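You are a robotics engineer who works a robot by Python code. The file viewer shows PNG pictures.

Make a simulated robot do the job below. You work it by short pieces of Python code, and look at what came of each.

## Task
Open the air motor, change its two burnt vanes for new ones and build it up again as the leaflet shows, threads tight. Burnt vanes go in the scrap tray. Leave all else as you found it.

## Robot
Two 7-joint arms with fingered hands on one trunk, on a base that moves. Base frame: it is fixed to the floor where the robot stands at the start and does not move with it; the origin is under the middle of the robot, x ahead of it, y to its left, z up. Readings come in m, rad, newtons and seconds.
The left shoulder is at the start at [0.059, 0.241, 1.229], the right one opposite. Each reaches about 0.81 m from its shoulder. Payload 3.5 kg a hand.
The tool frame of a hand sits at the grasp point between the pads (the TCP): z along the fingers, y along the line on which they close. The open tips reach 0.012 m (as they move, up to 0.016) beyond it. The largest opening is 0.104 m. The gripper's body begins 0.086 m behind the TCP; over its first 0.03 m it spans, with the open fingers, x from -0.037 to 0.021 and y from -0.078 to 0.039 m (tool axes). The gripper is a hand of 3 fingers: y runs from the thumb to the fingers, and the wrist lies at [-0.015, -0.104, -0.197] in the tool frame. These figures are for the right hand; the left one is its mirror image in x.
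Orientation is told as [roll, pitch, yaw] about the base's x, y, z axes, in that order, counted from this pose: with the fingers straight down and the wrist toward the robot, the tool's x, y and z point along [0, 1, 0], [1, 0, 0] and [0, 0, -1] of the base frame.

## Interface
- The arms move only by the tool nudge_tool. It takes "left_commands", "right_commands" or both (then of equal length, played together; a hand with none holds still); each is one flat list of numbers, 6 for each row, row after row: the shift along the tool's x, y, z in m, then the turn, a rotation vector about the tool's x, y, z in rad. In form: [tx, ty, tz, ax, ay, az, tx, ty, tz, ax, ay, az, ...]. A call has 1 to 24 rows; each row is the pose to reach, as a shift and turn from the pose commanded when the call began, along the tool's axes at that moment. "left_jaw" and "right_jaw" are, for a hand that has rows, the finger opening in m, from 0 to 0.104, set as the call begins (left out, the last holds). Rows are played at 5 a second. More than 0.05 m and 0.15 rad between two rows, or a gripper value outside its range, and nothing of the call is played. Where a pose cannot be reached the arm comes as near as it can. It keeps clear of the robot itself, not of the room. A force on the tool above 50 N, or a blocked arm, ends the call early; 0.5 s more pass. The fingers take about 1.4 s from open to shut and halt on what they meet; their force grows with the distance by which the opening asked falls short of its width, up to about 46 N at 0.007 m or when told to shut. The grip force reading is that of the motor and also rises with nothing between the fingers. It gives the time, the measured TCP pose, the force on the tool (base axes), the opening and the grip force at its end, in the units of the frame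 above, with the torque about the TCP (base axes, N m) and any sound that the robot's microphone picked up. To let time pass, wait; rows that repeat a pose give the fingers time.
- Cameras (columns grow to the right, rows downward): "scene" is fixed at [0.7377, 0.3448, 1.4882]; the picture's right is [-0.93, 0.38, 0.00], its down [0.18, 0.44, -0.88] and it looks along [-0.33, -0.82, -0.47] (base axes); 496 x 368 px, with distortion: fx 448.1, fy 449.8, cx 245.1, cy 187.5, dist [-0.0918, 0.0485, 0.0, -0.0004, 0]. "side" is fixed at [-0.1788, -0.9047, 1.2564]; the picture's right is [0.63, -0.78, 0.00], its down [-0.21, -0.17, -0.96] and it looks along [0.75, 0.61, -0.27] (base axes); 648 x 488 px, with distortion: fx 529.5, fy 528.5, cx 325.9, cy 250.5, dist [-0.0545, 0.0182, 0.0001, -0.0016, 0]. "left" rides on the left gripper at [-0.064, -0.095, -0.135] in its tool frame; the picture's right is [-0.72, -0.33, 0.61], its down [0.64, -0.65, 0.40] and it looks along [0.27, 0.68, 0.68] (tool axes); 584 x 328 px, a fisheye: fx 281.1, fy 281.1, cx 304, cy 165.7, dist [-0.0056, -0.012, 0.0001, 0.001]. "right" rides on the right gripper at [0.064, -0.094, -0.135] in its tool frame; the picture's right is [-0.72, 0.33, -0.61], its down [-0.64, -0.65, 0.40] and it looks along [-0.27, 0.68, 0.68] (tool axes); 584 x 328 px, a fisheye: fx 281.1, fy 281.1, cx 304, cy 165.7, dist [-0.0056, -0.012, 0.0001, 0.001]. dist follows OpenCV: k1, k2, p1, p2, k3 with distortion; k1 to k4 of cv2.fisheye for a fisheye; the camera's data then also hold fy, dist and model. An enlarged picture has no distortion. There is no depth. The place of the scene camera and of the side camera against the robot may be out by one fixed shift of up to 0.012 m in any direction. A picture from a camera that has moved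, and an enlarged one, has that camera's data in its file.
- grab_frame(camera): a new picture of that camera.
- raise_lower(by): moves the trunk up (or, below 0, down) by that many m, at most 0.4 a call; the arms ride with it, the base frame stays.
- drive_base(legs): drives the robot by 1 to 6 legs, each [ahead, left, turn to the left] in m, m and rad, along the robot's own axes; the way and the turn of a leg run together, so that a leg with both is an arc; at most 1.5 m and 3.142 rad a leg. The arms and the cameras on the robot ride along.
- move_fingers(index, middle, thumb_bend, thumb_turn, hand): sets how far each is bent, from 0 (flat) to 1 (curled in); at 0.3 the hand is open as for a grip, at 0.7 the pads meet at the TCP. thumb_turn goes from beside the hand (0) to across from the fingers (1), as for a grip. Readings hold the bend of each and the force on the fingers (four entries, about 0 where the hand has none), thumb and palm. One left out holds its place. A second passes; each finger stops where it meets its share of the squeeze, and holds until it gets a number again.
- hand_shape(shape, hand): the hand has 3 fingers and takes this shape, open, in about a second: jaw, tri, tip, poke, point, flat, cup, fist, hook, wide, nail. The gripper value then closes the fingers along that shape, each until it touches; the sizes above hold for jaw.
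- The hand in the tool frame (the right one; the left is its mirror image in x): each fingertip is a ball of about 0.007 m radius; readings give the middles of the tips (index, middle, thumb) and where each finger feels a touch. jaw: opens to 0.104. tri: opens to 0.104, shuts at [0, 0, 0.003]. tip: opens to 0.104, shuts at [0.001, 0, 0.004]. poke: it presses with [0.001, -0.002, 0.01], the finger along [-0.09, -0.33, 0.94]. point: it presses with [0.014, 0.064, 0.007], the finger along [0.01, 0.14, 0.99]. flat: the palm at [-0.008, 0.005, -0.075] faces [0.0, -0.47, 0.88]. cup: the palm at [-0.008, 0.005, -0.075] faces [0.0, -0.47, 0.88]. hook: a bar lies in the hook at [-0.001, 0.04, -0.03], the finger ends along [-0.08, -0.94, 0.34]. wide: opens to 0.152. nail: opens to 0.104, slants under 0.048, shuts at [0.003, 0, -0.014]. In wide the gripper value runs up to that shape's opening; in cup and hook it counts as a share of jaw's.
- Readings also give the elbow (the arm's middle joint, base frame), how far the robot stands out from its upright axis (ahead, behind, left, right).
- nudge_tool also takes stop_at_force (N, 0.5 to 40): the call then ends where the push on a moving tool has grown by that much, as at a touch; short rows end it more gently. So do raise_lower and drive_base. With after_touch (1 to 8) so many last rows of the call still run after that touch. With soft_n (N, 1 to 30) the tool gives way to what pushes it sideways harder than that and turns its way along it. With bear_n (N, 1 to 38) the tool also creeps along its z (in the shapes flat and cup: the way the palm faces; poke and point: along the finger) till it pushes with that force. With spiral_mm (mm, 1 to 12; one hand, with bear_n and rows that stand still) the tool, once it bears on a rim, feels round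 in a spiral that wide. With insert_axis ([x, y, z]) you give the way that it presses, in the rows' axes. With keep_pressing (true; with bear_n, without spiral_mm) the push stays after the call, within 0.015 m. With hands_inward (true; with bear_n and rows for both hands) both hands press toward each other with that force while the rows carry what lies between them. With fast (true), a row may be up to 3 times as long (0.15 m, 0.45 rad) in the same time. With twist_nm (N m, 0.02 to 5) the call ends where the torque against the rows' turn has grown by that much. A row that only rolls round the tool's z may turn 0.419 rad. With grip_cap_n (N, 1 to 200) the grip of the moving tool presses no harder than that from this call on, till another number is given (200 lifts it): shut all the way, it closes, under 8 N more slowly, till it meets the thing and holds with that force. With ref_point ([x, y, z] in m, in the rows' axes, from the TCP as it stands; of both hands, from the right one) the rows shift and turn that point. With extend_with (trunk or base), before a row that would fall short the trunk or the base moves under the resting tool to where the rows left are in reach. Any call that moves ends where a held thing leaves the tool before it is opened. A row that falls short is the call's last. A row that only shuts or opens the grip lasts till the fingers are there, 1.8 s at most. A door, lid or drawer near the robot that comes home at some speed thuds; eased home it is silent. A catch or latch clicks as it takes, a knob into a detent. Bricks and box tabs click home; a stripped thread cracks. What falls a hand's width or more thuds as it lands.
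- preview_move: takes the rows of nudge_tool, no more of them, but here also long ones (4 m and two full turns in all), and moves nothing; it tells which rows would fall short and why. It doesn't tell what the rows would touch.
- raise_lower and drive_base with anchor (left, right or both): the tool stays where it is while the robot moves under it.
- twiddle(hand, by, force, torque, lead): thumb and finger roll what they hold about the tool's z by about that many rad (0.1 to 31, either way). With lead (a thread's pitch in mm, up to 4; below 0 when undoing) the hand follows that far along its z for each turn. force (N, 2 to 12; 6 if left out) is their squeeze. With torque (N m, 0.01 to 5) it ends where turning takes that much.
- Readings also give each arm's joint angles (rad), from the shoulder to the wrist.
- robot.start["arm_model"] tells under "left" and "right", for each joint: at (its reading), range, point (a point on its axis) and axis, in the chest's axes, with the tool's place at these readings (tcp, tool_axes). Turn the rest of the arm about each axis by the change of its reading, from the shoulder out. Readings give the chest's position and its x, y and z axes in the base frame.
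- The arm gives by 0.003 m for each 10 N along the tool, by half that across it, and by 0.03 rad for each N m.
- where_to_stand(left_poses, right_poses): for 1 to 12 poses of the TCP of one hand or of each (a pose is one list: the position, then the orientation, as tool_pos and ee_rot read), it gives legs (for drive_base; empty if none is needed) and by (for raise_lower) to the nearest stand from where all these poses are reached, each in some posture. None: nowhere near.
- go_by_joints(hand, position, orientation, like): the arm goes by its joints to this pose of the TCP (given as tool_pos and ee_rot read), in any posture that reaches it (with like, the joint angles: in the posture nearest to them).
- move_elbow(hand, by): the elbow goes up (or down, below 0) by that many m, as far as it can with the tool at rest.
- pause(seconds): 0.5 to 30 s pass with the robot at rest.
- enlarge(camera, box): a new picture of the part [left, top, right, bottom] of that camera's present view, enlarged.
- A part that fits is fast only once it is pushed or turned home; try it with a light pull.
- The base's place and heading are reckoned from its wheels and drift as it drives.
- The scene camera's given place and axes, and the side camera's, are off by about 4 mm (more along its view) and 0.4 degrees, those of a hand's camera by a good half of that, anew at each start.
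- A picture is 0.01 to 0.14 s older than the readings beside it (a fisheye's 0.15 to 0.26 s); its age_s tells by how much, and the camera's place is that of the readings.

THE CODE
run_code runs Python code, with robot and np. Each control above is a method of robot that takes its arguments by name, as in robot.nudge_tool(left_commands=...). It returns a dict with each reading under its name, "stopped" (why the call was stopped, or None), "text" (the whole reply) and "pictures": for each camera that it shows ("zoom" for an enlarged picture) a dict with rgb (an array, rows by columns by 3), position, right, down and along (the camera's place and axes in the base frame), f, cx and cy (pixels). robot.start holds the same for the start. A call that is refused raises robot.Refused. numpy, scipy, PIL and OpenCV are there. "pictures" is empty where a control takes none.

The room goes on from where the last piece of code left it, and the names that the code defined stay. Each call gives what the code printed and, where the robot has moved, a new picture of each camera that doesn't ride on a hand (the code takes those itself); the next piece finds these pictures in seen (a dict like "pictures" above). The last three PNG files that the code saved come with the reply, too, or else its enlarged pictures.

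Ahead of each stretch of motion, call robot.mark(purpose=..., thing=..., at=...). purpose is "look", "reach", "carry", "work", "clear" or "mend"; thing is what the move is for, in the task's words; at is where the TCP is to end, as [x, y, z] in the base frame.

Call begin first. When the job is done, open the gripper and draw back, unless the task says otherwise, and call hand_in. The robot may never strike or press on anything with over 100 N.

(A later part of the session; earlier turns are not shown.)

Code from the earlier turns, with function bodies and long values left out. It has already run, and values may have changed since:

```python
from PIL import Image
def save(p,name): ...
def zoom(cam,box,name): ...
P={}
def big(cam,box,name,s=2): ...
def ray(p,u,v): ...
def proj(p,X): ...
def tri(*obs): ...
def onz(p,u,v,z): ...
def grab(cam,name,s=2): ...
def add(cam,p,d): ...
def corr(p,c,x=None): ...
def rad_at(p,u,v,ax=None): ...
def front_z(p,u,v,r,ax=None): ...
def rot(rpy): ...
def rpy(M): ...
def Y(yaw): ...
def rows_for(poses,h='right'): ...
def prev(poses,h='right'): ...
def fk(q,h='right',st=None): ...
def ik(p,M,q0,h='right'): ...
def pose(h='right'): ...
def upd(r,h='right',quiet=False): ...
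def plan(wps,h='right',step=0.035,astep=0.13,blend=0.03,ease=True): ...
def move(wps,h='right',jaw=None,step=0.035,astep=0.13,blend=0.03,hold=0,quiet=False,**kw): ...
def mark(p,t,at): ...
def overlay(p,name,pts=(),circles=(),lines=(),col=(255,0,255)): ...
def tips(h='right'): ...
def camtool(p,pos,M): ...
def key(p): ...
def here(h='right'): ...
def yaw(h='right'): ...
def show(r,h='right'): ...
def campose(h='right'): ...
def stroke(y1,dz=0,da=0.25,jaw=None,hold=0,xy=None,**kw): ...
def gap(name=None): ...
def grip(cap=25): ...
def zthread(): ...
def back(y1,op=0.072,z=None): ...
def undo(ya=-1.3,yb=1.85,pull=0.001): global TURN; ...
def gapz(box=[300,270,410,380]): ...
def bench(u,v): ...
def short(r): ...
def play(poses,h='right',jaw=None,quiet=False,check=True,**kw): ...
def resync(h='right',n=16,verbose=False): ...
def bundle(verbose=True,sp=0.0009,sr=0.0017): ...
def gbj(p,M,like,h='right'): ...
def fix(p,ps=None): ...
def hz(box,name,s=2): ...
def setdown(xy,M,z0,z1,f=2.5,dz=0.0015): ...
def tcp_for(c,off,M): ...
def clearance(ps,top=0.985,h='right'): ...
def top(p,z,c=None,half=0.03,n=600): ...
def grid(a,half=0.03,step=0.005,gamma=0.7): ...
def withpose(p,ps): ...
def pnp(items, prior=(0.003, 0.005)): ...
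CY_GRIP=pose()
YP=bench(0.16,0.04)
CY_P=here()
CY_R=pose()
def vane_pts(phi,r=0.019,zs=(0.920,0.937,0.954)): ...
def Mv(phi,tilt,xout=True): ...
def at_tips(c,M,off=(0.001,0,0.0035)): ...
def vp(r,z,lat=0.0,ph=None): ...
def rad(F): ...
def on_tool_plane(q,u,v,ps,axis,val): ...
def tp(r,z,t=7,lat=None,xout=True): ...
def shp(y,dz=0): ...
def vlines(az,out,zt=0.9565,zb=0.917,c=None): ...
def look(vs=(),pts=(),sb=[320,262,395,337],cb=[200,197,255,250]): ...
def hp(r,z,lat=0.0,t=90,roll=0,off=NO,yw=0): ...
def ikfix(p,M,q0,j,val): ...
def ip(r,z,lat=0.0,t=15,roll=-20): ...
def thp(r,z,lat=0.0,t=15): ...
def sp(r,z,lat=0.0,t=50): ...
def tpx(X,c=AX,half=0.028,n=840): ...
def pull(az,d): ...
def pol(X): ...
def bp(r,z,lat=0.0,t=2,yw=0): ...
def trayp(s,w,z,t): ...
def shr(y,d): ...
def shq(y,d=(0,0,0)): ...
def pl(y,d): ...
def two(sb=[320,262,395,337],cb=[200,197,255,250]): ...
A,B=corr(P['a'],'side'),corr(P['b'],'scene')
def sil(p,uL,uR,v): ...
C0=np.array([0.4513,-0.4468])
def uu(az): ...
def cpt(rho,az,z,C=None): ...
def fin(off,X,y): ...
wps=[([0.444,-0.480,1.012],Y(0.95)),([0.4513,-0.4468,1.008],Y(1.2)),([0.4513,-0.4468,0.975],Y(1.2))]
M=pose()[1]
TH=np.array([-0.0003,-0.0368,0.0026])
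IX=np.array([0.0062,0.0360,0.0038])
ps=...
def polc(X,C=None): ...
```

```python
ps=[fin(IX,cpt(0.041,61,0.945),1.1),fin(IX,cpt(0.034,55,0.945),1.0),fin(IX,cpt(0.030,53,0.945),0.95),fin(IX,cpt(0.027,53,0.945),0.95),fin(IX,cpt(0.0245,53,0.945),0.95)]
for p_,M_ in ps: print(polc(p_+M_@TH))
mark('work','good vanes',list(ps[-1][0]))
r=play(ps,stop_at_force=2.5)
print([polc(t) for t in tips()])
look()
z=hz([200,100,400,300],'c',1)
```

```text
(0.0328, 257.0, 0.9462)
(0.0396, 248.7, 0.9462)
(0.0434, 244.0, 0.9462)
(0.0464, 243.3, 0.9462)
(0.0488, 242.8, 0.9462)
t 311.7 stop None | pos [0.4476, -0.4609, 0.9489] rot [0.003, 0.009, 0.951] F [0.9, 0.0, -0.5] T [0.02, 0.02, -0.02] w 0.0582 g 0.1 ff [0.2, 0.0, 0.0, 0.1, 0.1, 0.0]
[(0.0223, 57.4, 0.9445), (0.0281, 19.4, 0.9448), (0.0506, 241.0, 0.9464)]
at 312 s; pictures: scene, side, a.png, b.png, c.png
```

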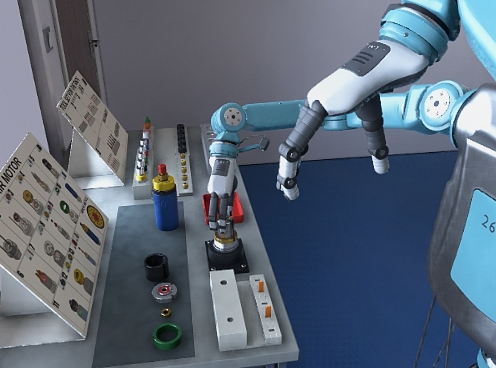

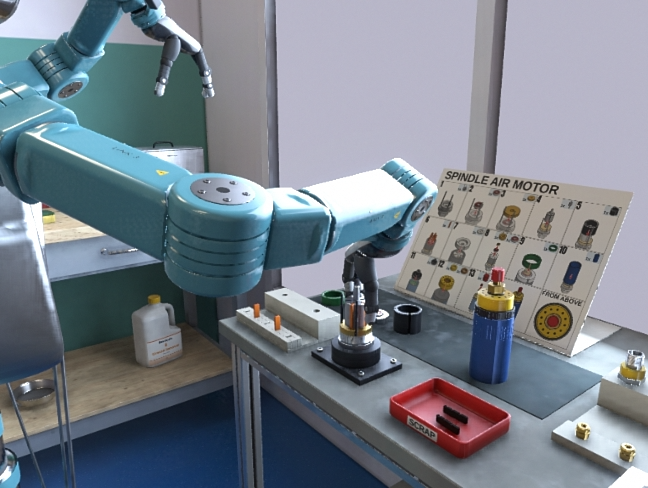

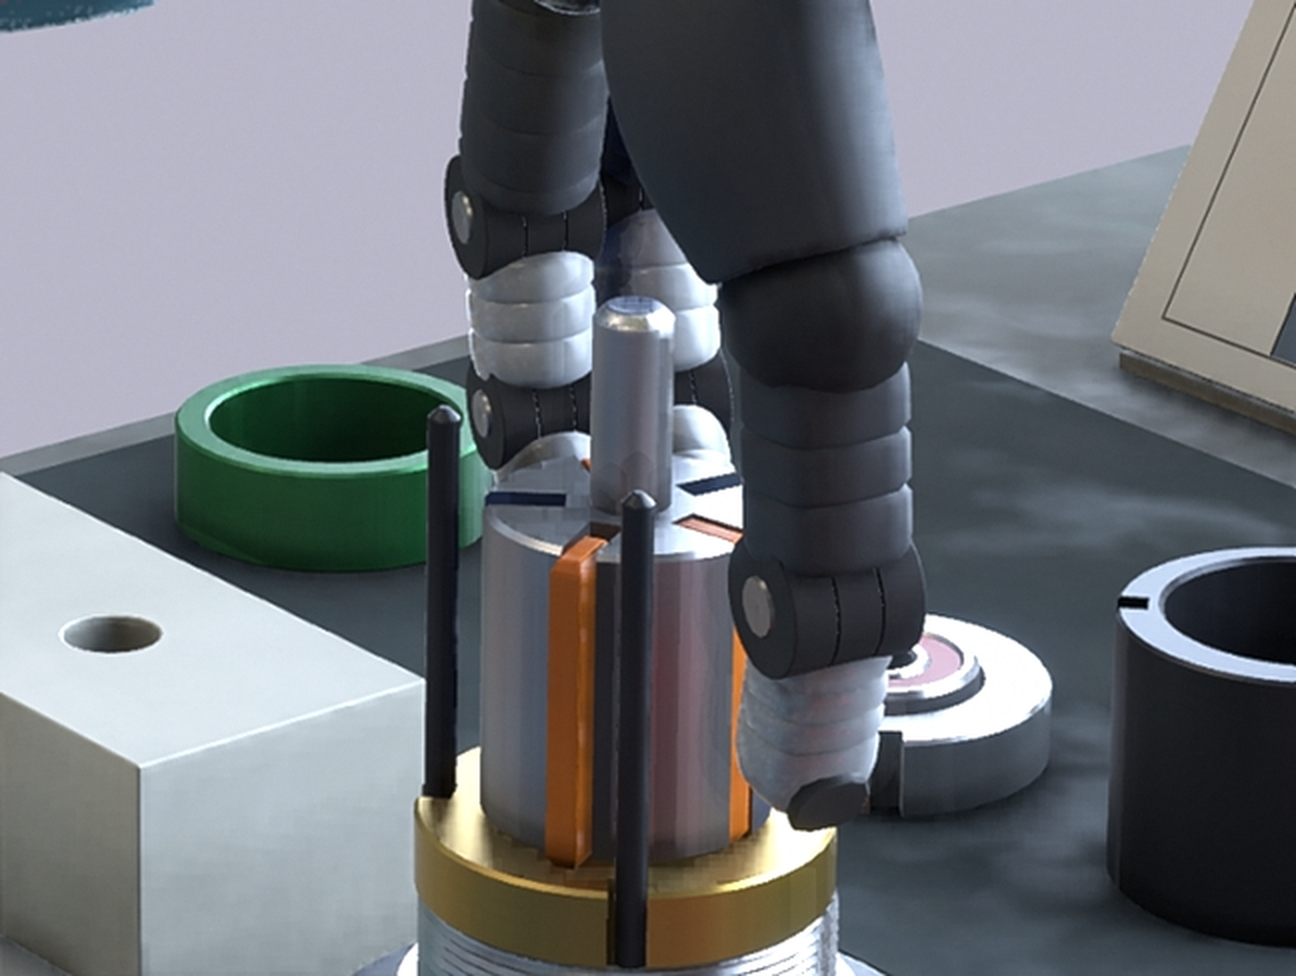

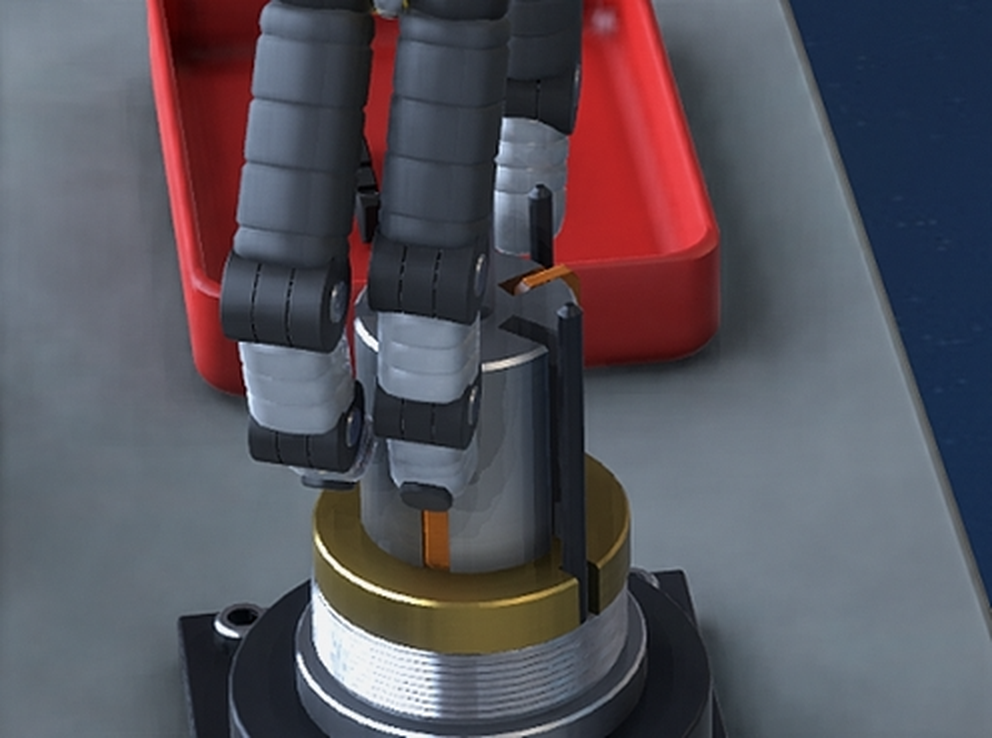

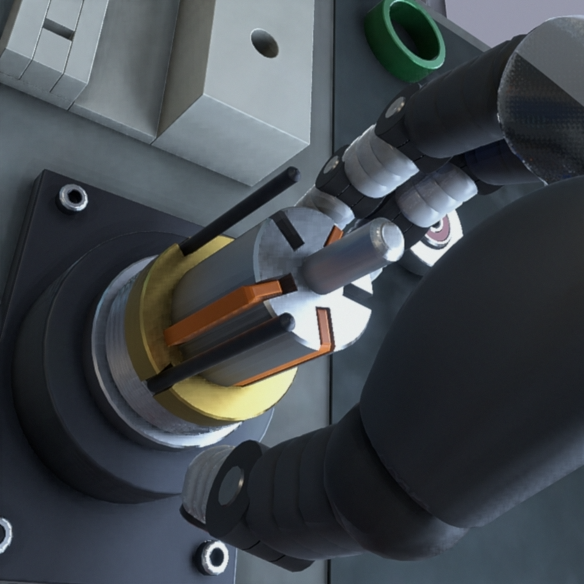

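```python
def cen(y,d,z):
    M=Y(y); return (np.array([C0[0],C0[1],z])+d*M[:,1],M)
ps=[cen(0.85,-0.009,0.949),cen(0.72,-0.0065,0.948),cen(0.58,-0.0055,0.947),cen(0.44,-0.005,0.946),cen(0.30,-0.003,0.945),fin(TH,cpt(0.036,189,0.942),0.18),fin(TH,cpt(0.032,188,0.942),0.14)]
for p_,M_ in ps: print(polc(p_+M_@TH),polc(p_+M_@IX))
mark('work','good vanes',list(fin(TH,cpt(0.025,188,0.942),0.14)[0]))
r=play(ps)
print([polc(t) for t in tips()])
look()
z=hz([200,100,400,300],'c',1)
```

```text
(0.0458, 229.1, 0.9464) (0.0277, 61.6, 0.9452)
(0.0433, 221.6, 0.9454) (0.0301, 53.1, 0.9442)
(0.0423, 213.6, 0.9444) (0.0311, 44.7, 0.9432)
(0.0418, 205.6, 0.9434) (0.0316, 36.5, 0.9422)
(0.0398, 197.6, 0.9424) (0.0336, 27.8, 0.9412)
(0.036, 189.0, 0.942) (0.0375, 21.6, 0.9408)
(0.032, 188.0, 0.942) (0.0413, 17.1, 0.9408)
t 313.4 stop None | pos [0.4561, -0.4475, 0.9454] rot [0.001, 0.003, 0.138] F [0.0, 0.0, -1.2] T [-0.01, -0.02, 0.0] w 0.058 g 0.1 ff [0.1, 0.1, 0.0, 0.0, 0.0, 0.0]
[(0.0408, 14.9, 0.9412), (0.0432, 351.3, 0.9416), (0.032, 191.4, 0.9427)]
at 313 s; pictures: scene, side, a.png, b.png, c.png
```

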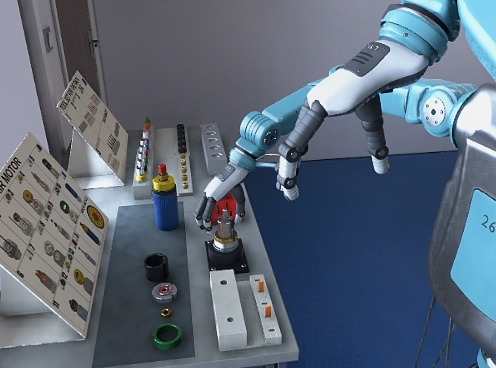

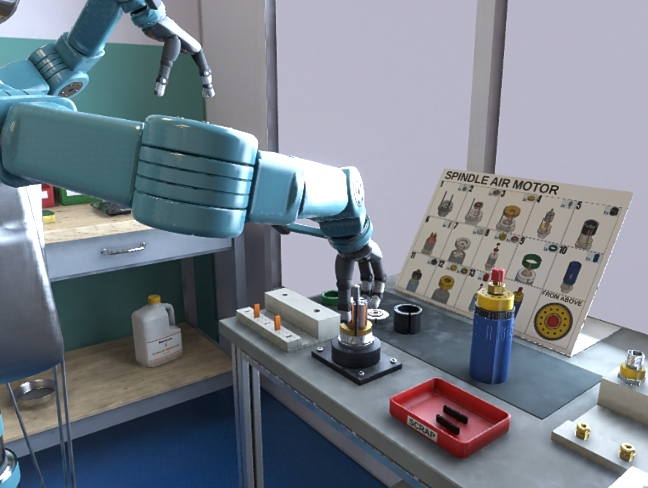

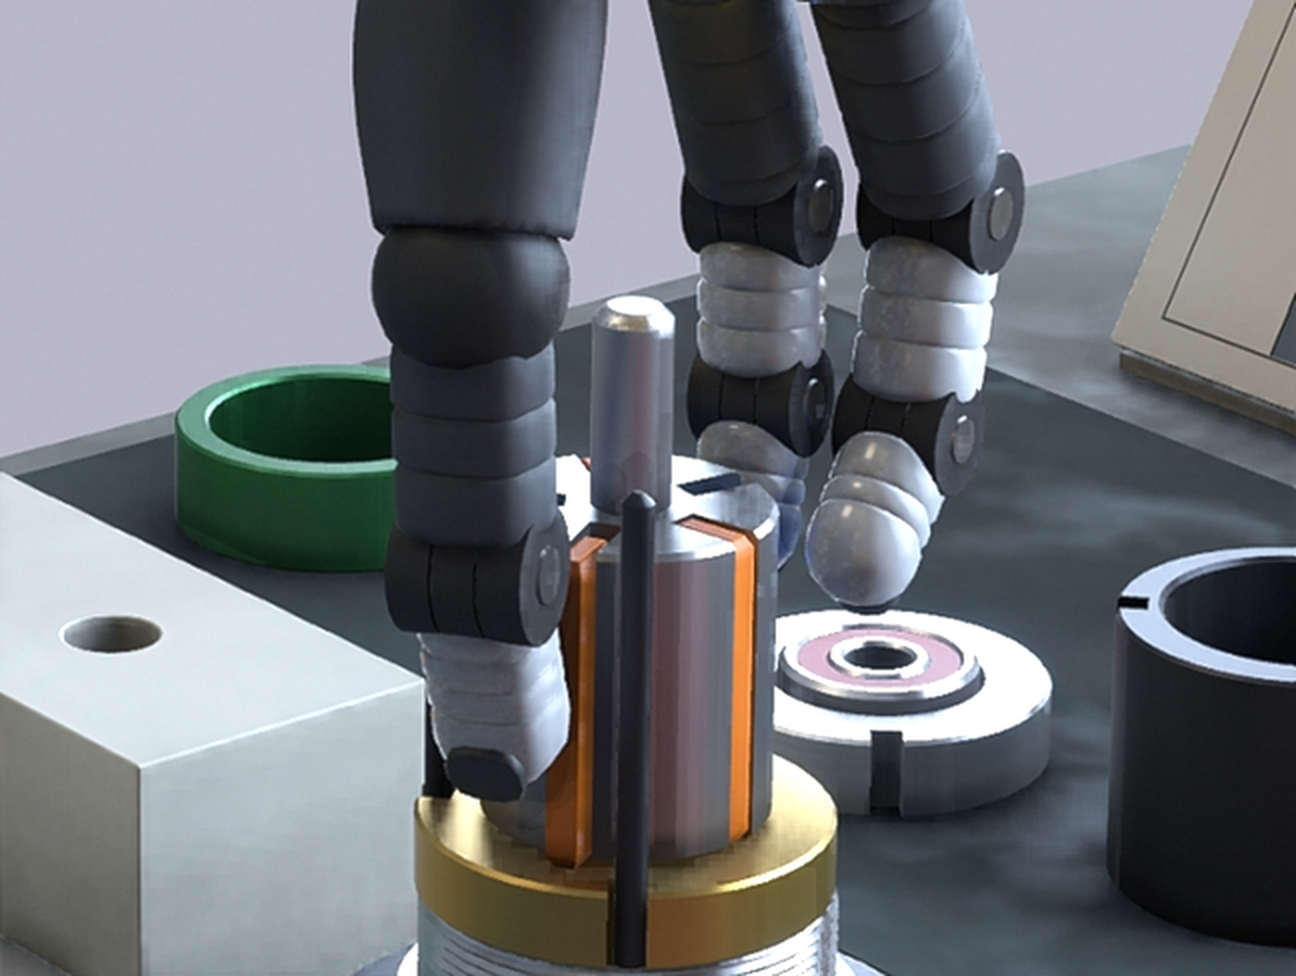

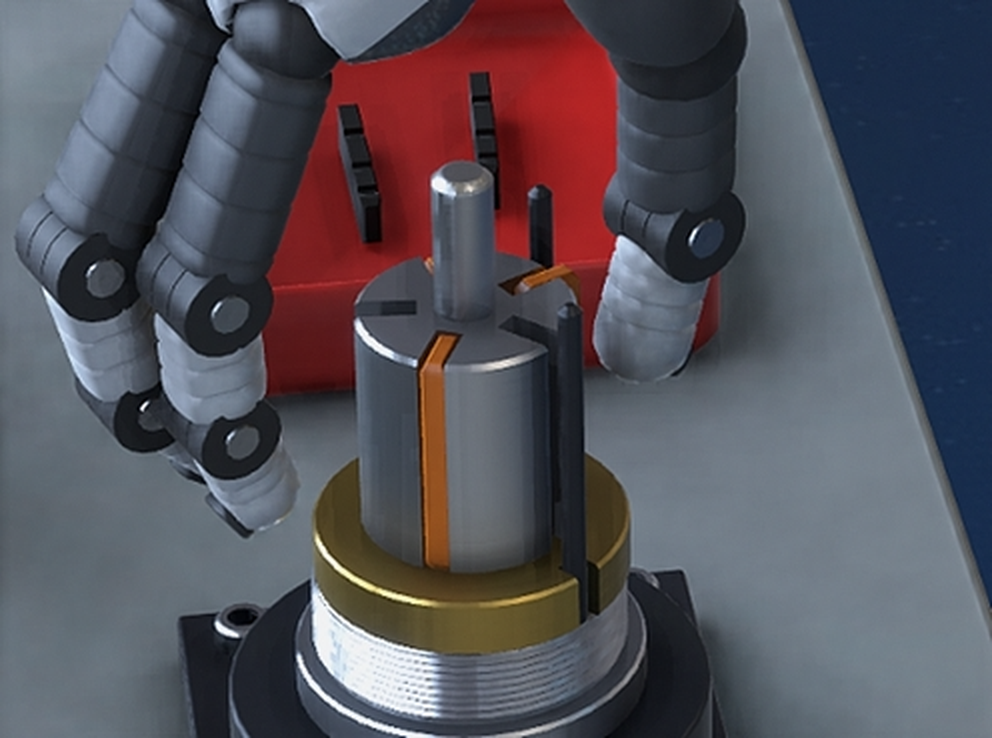

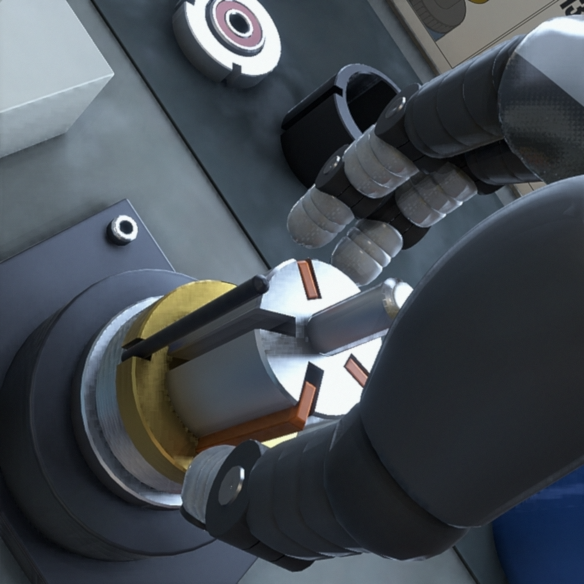

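```python
ps=[fin(TH,cpt(x,189.5,0.942),0.14) for x in (0.029,0.0268,0.0252)]
r=play(ps,stop_at_force=2.5)
print([polc(t) for t in tips()])
look()
z=hz([200,100,400,300],'c',1)
```

```text
t 314.3 stop None | pos [0.4617, -0.4448, 0.9458] rot [0.003, 0.003, 0.14] F [0.6, 0.4, -0.5] T [0.0, -0.02, -0.01] w 0.058 g 0.1 ff [0.1, 0.0, 0.0, 0.0, 0.0, 0.0]
[(0.047, 16.4, 0.9416), (0.0484, 355.5, 0.942), (0.026, 188.2, 0.9431)]
at 314 s; pictures: scene, side, a.png, b.png, c.png
```

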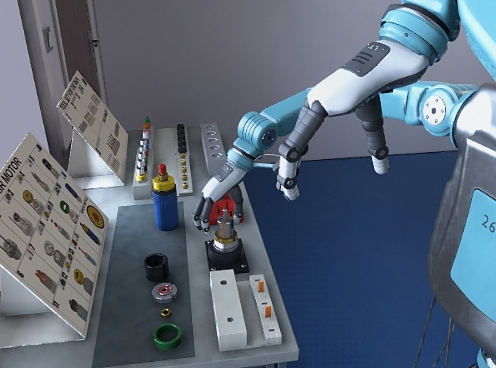

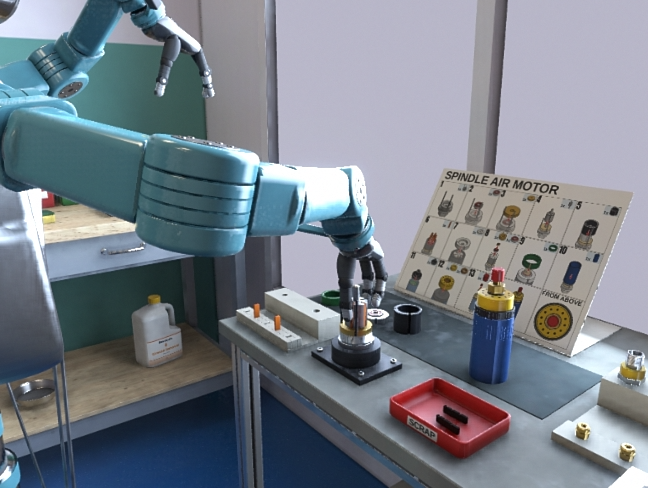

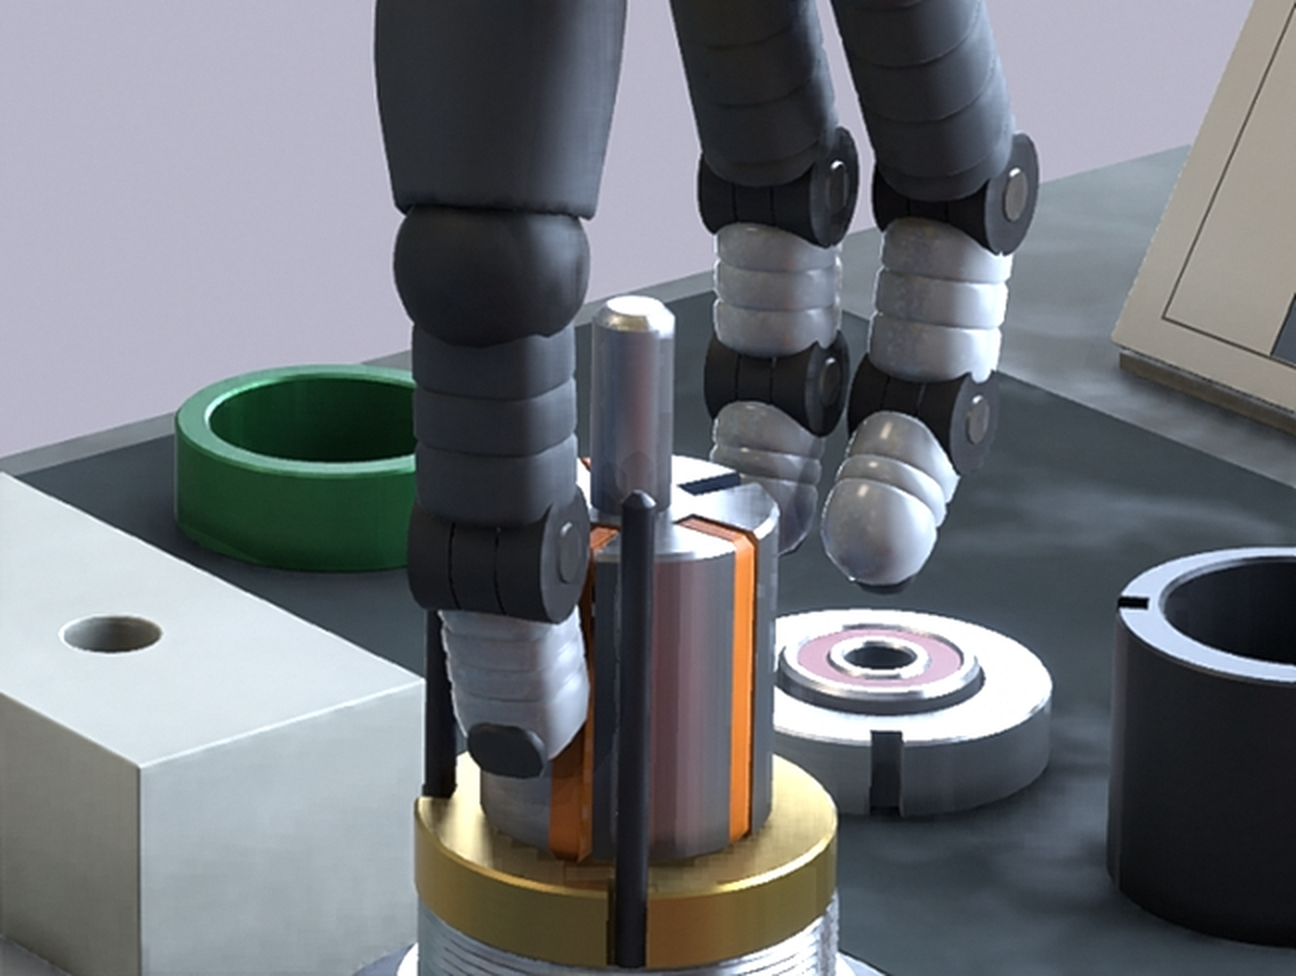

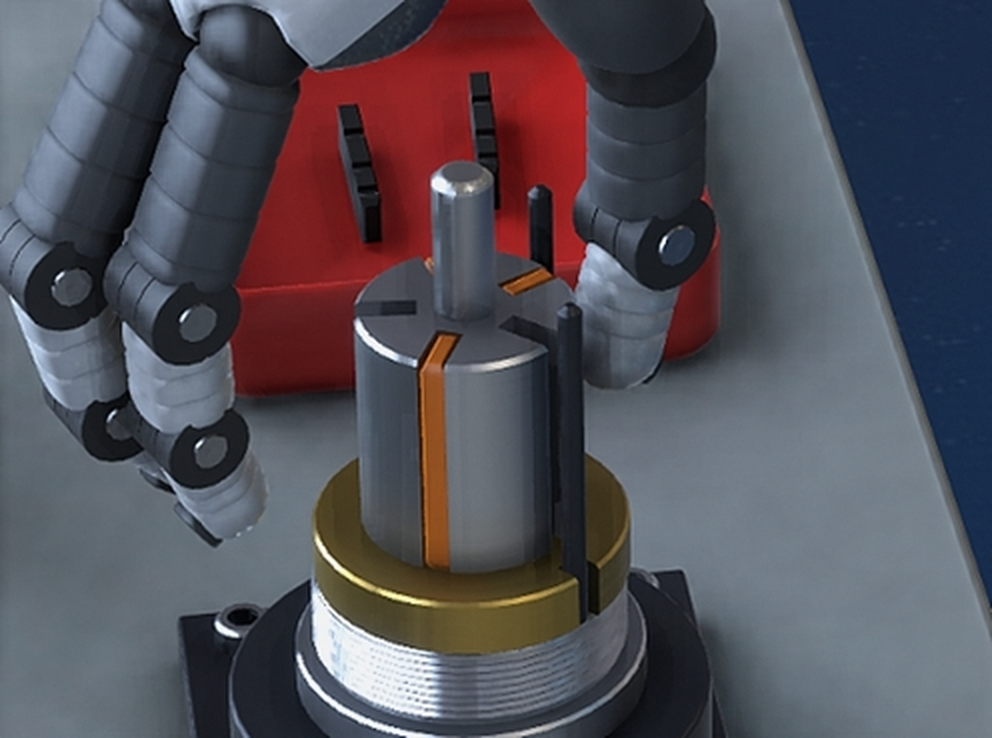

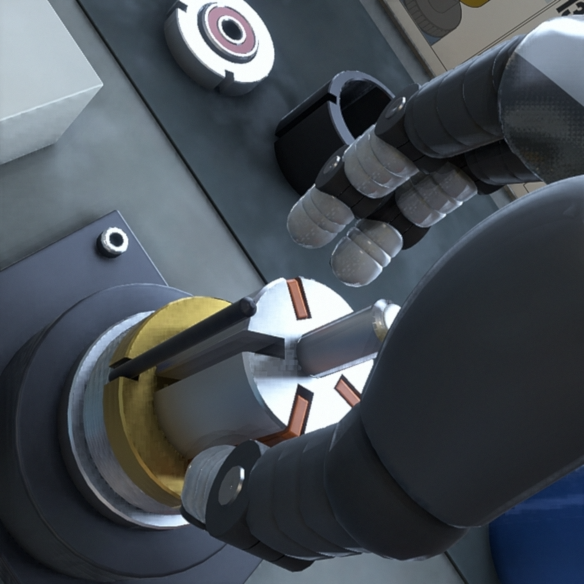

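```python
ps=[fin(TH,cpt(x,191.5,0.942),0.14) for x in (0.0245,0.0238)]
r=play(ps,stop_at_force=2.5)
print([polc(t) for t in tips()])
look()
z=hz([200,100,400,300],'c',1)
```

```text
t 315.1 stop None | pos [0.4636, -0.447, 0.9447] rot [0.003, 0.003, 0.14] F [-0.2, 0.4, -0.3] T [0.0, -0.01, -0.03] w 0.058 g 0.0 ff [0.0, 0.1, 0.0, 0.1, 0.0, 0.0]
[(0.0482, 13.3, 0.9405), (0.0505, 353.2, 0.9409), (0.0246, 193.9, 0.942)]
at 315 s; pictures: scene, side, a.png, b.png, c.png
```

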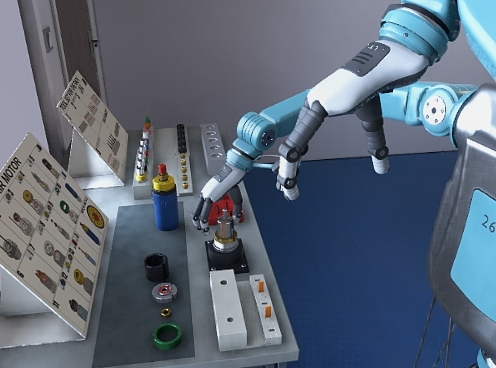

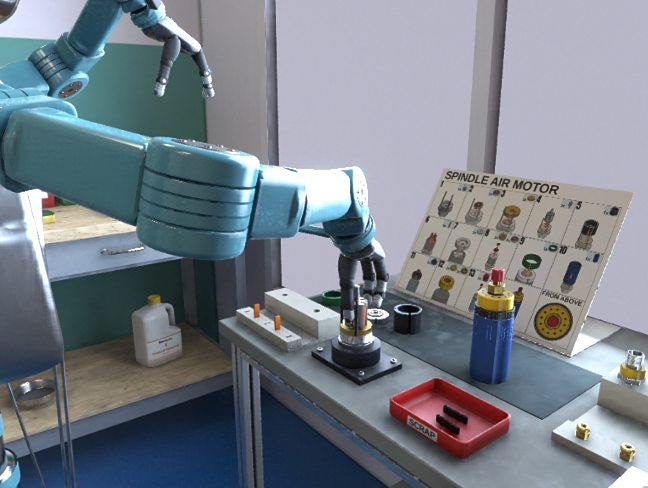

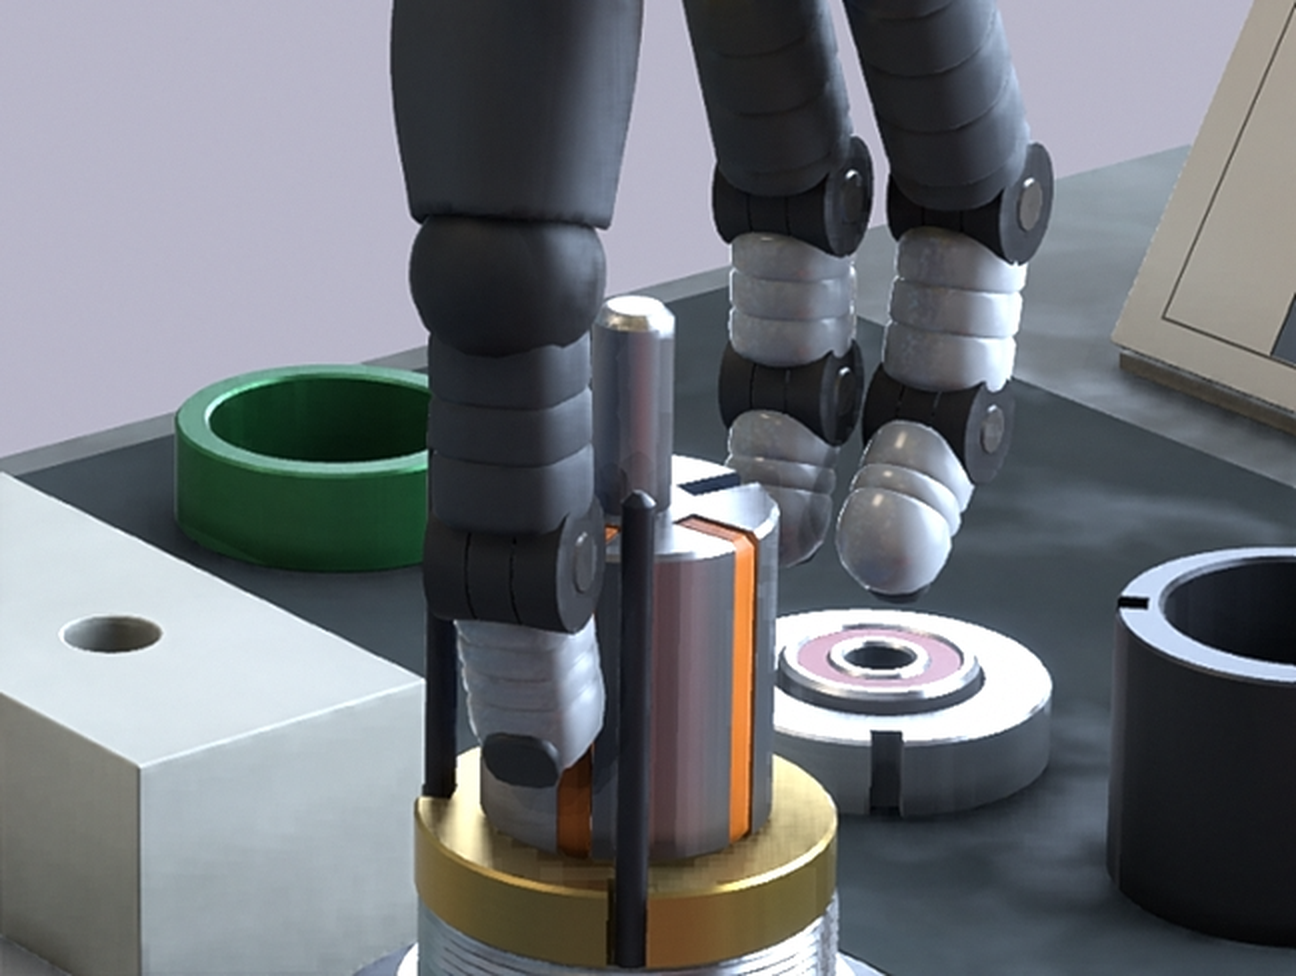

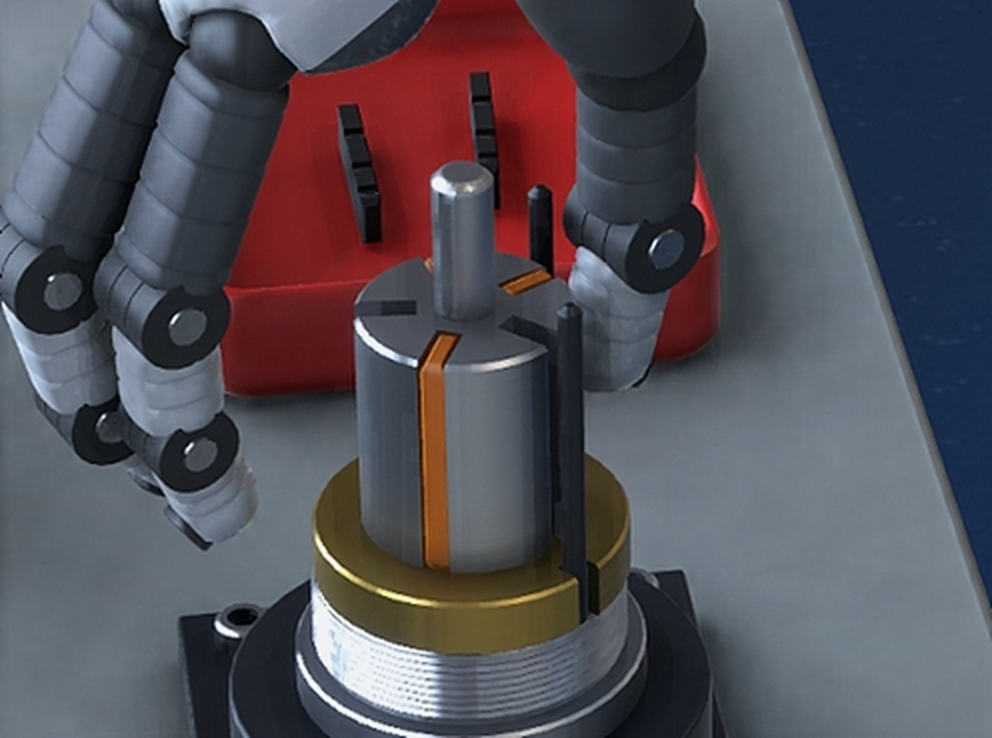

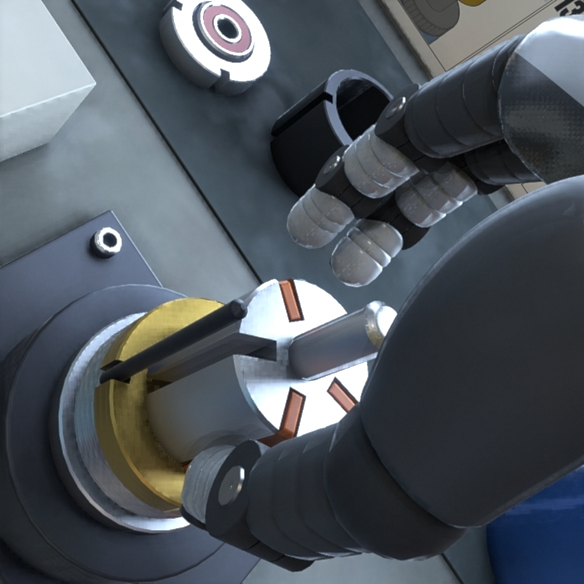

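```python
A=corr(big('side',[387,296,429,338],'a',1),'side'); B=corr(big('scene',[138,247,176,285],'b',2),'scene')
print(A['rgb'].shape,B['rgb'].shape)
def topimg(ps,z,c,half=0.032,n=640,name='c'):
    ims=[top(p,z,c=np.array(c),half=half,n=n) for p in ps]
    return ims
ims=topimg([A,B],0.8905,YP)
print(type(ims[0]),getattr(ims[0],'shape',None))
Image.fromarray(np.hstack([np.asarray(i) for i in ims])).save('c.png')
print(tpx([YP[0]+0.01,YP[1],0],c=np.array(YP),half=0.032,n=640),tpx([YP[0],YP[1]+0.01,0],c=np.array(YP),half=0.032,n=640))
```

```text
(488, 648, 3) (369, 496, 3)
<class 'numpy.ndarray'> (640, 640, 3)
(np.float64(319.4999999999997), np.float64(219.65625000000017)) (np.float64(219.65624999999966), np.float64(319.5000000000003))
at 315 s; pictures: a.png, b.png, c.png
```

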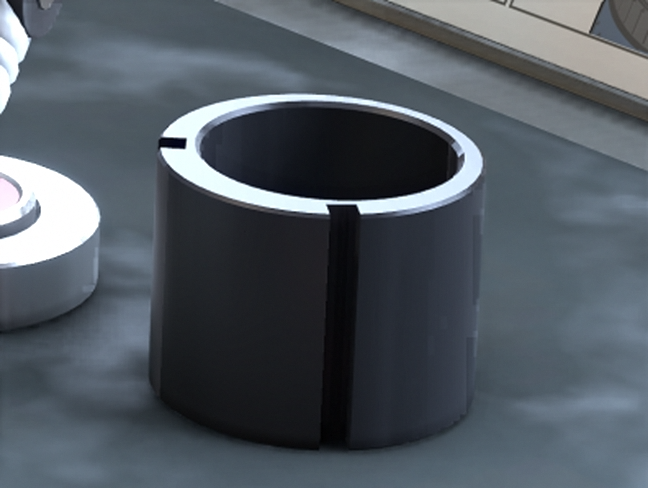

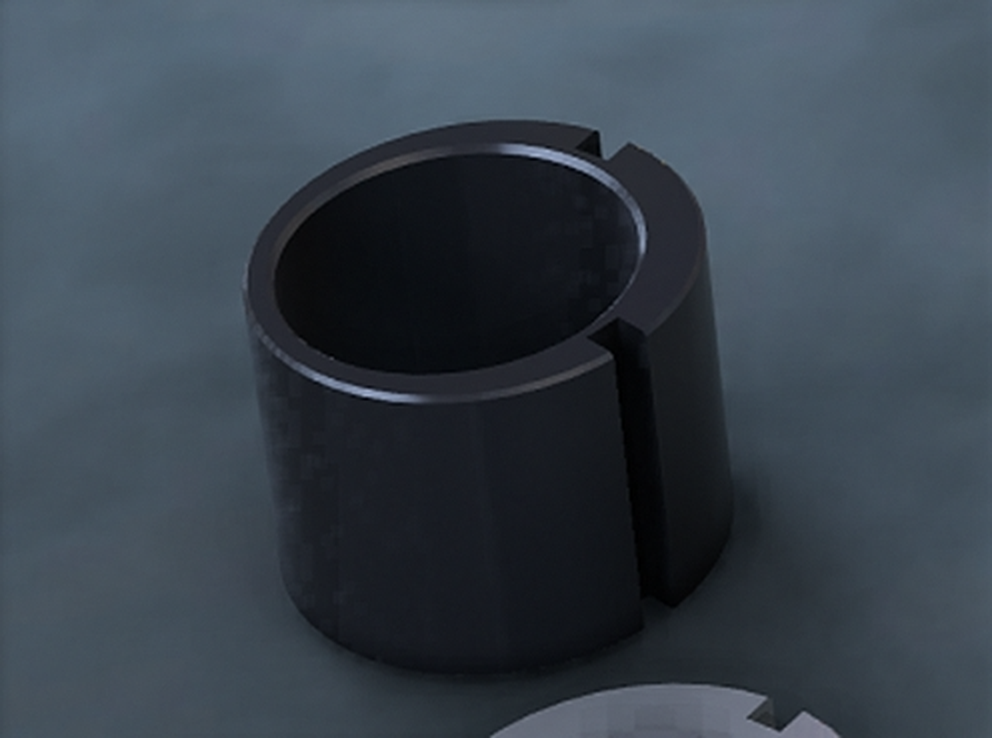

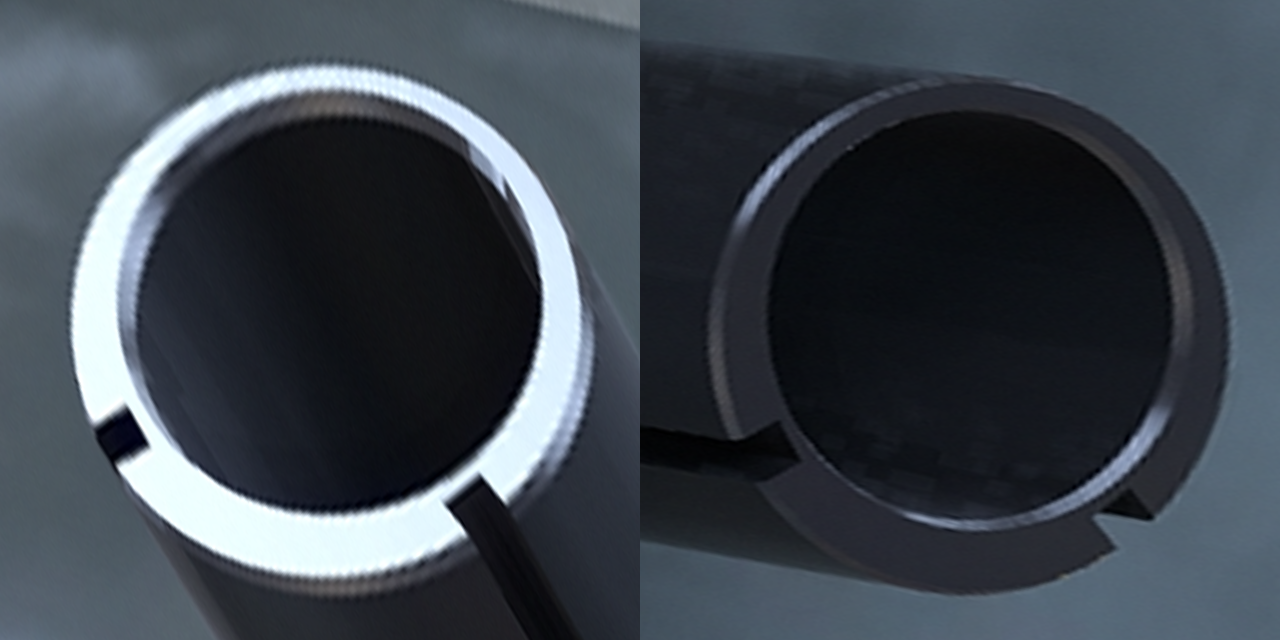

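```python
YS=-0.2
cy=CY_P[0].copy()
wps=[([0.4565,-0.4468,0.948],Y(0.14)),([0.4545,-0.4468,0.975],Y(0.10)),([0.456,-0.4468,1.008],Y(0.03)),([0.52,-0.446,1.012],Y(-0.1)),([cy[0],cy[1],0.95],Y(YS)),([cy[0],cy[1],0.915],Y(YS))]
ps=plan(wps); print(len(ps), prev(ps)['text'][:200])
mark('reach','cylinder',list(cy))
r=move(wps,jaw=0.066,blend=0.02)
A=corr(big('side',[372,270,442,340],'a',2),'side'); B=corr(big('scene',[125,225,190,290],'b',2),'scene')
```

```text
9 every row is in reach
right fingertips at the last pose, as now bent (base frame): [[0.653, -0.446, 0.911], [0.65, -0.463, 0.911], [0.58, -0.438, 0.912]]
t 317.5 stop None | pos [0.6167, -0.4446, 0.9139] rot [0.003, 0.001, -0.203] F [0.0, -0.6, -0.8] T [-0.01, 0.01, 0.0] w 0.0647 g 0.1 ff [0.0, 0.1, 0.1, 0.0, 0.0, 0.0]
at 318 s; pictures: scene, side, a.png, b.png
```

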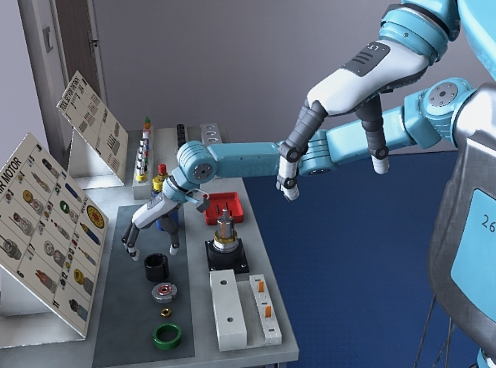

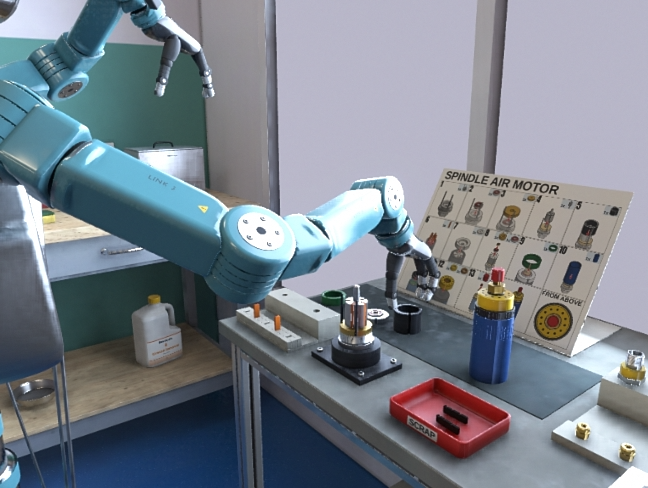

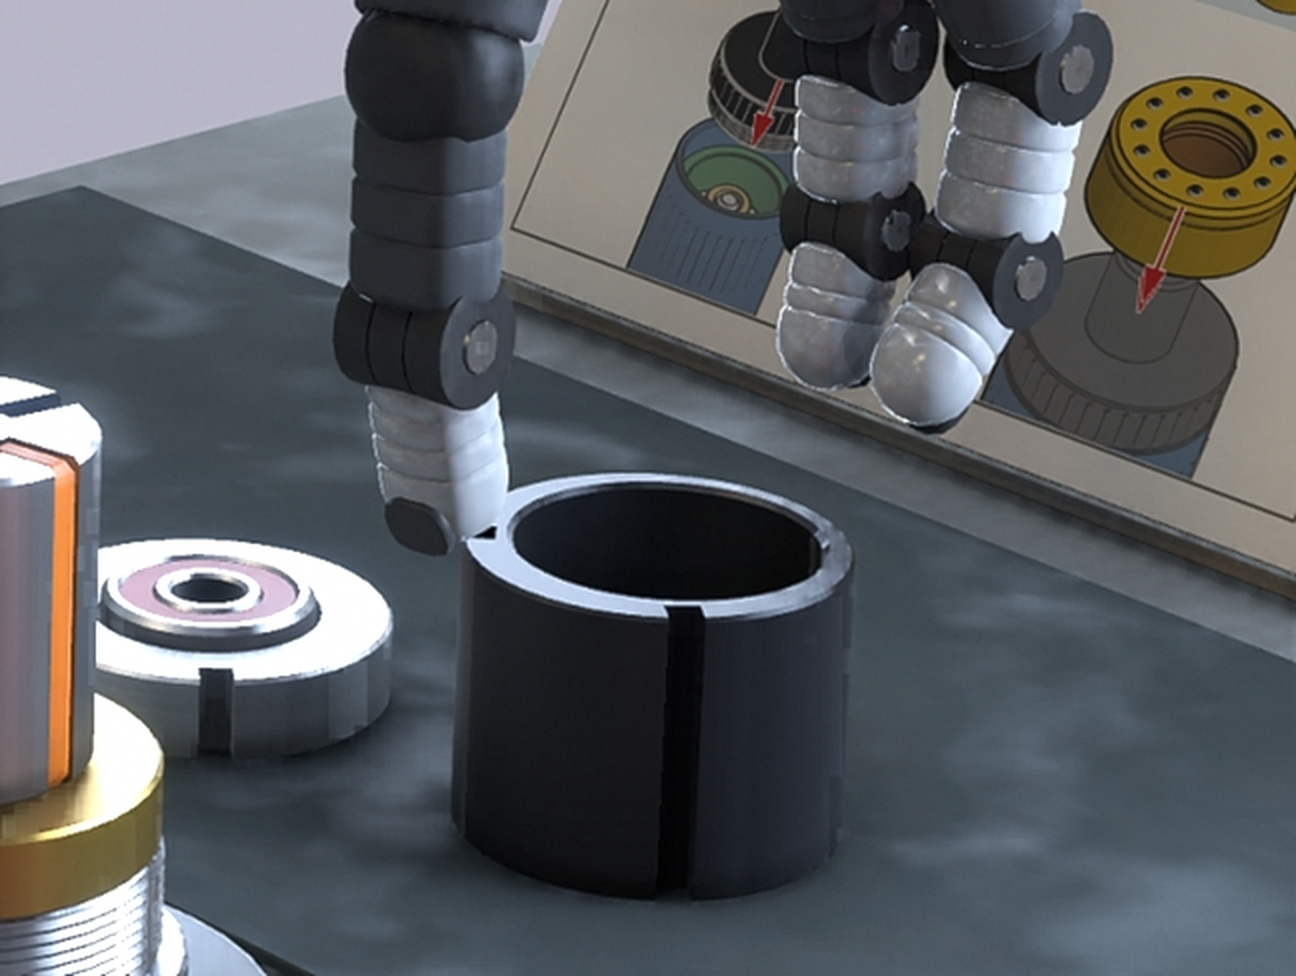

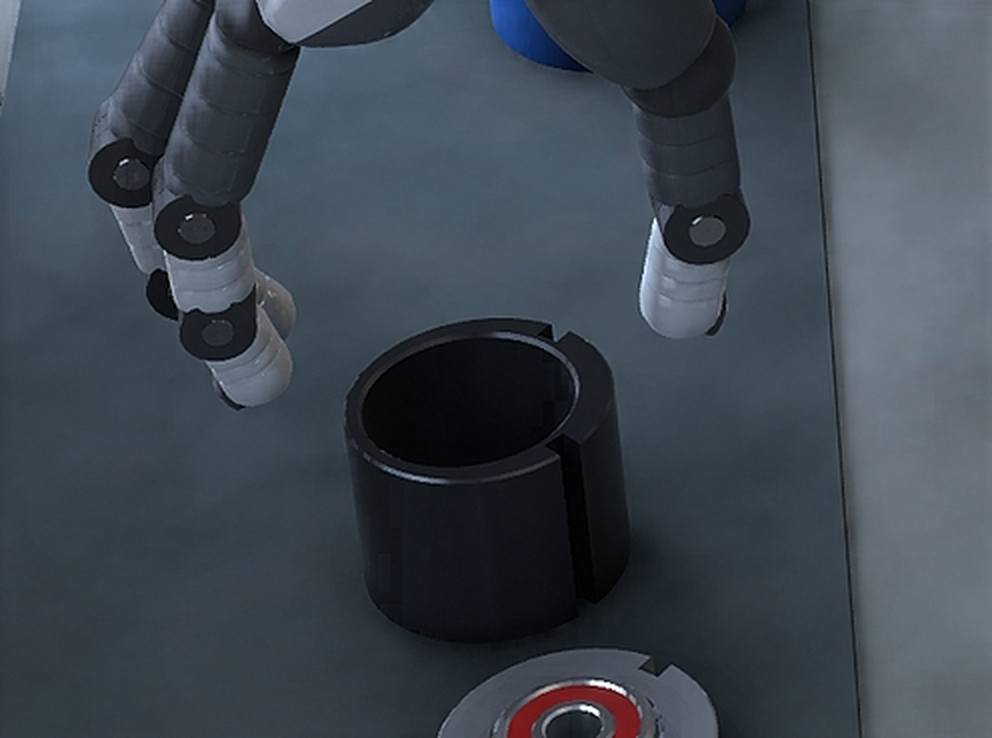

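```python
r=play([([cy[0],cy[1],z],Y(YS)) for z in (0.900,0.889,0.8842)])
r=play([here()]*4,jaw=0,grip_cap_n=10)
print(r['right_opening'] if 'right_opening' in r else [k for k in r if k.startswith('right')])
A=corr(big('side',[372,270,442,340],'a',1),'side'); B=corr(big('scene',[125,225,190,290],'b',2),'scene')
```

```text
t 318.5 stop None | pos [0.6162, -0.444, 0.8831] rot [0.001, 0.001, -0.203] F [0.2, 0.0, -0.2] T [0.02, -0.05, -0.03] w 0.0647 g 0.0 ff [0.1, 0.1, 0.1, 0.1, 0.0, 0.0]
t 320.1 stop None | pos [0.616, -0.4437, 0.883] rot [0.003, 0.001, -0.203] F [-0.06, 0.23, 0.1] T [0.0, 0.0, 0.05] w 0.0451 g 10.0 ff [5.9, 2.7, 0.1, 0.0, 9.3, 0.1]
    {'right_touch': [[0.0056, 0.0242, 0.0038], [-0.0089, 0.0236, 0.0038], [-0.0006, -0.0266, 0.0028]]}
['right_tool_pos', 'right_ee_rot', 'right_contact_force', 'right_mean force', 'right_ft_torque', 'right_grip_width', 'right_grasp_force', 'right_shape', 'right_bend', 'right_finger forces', 'right_fingertips', 'right_touch', 'right_joint angles', 'right_elbow', "right joints allow a turn about the tool's z of"]
at 320 s; pictures: scene, side, a.png, b.png
```

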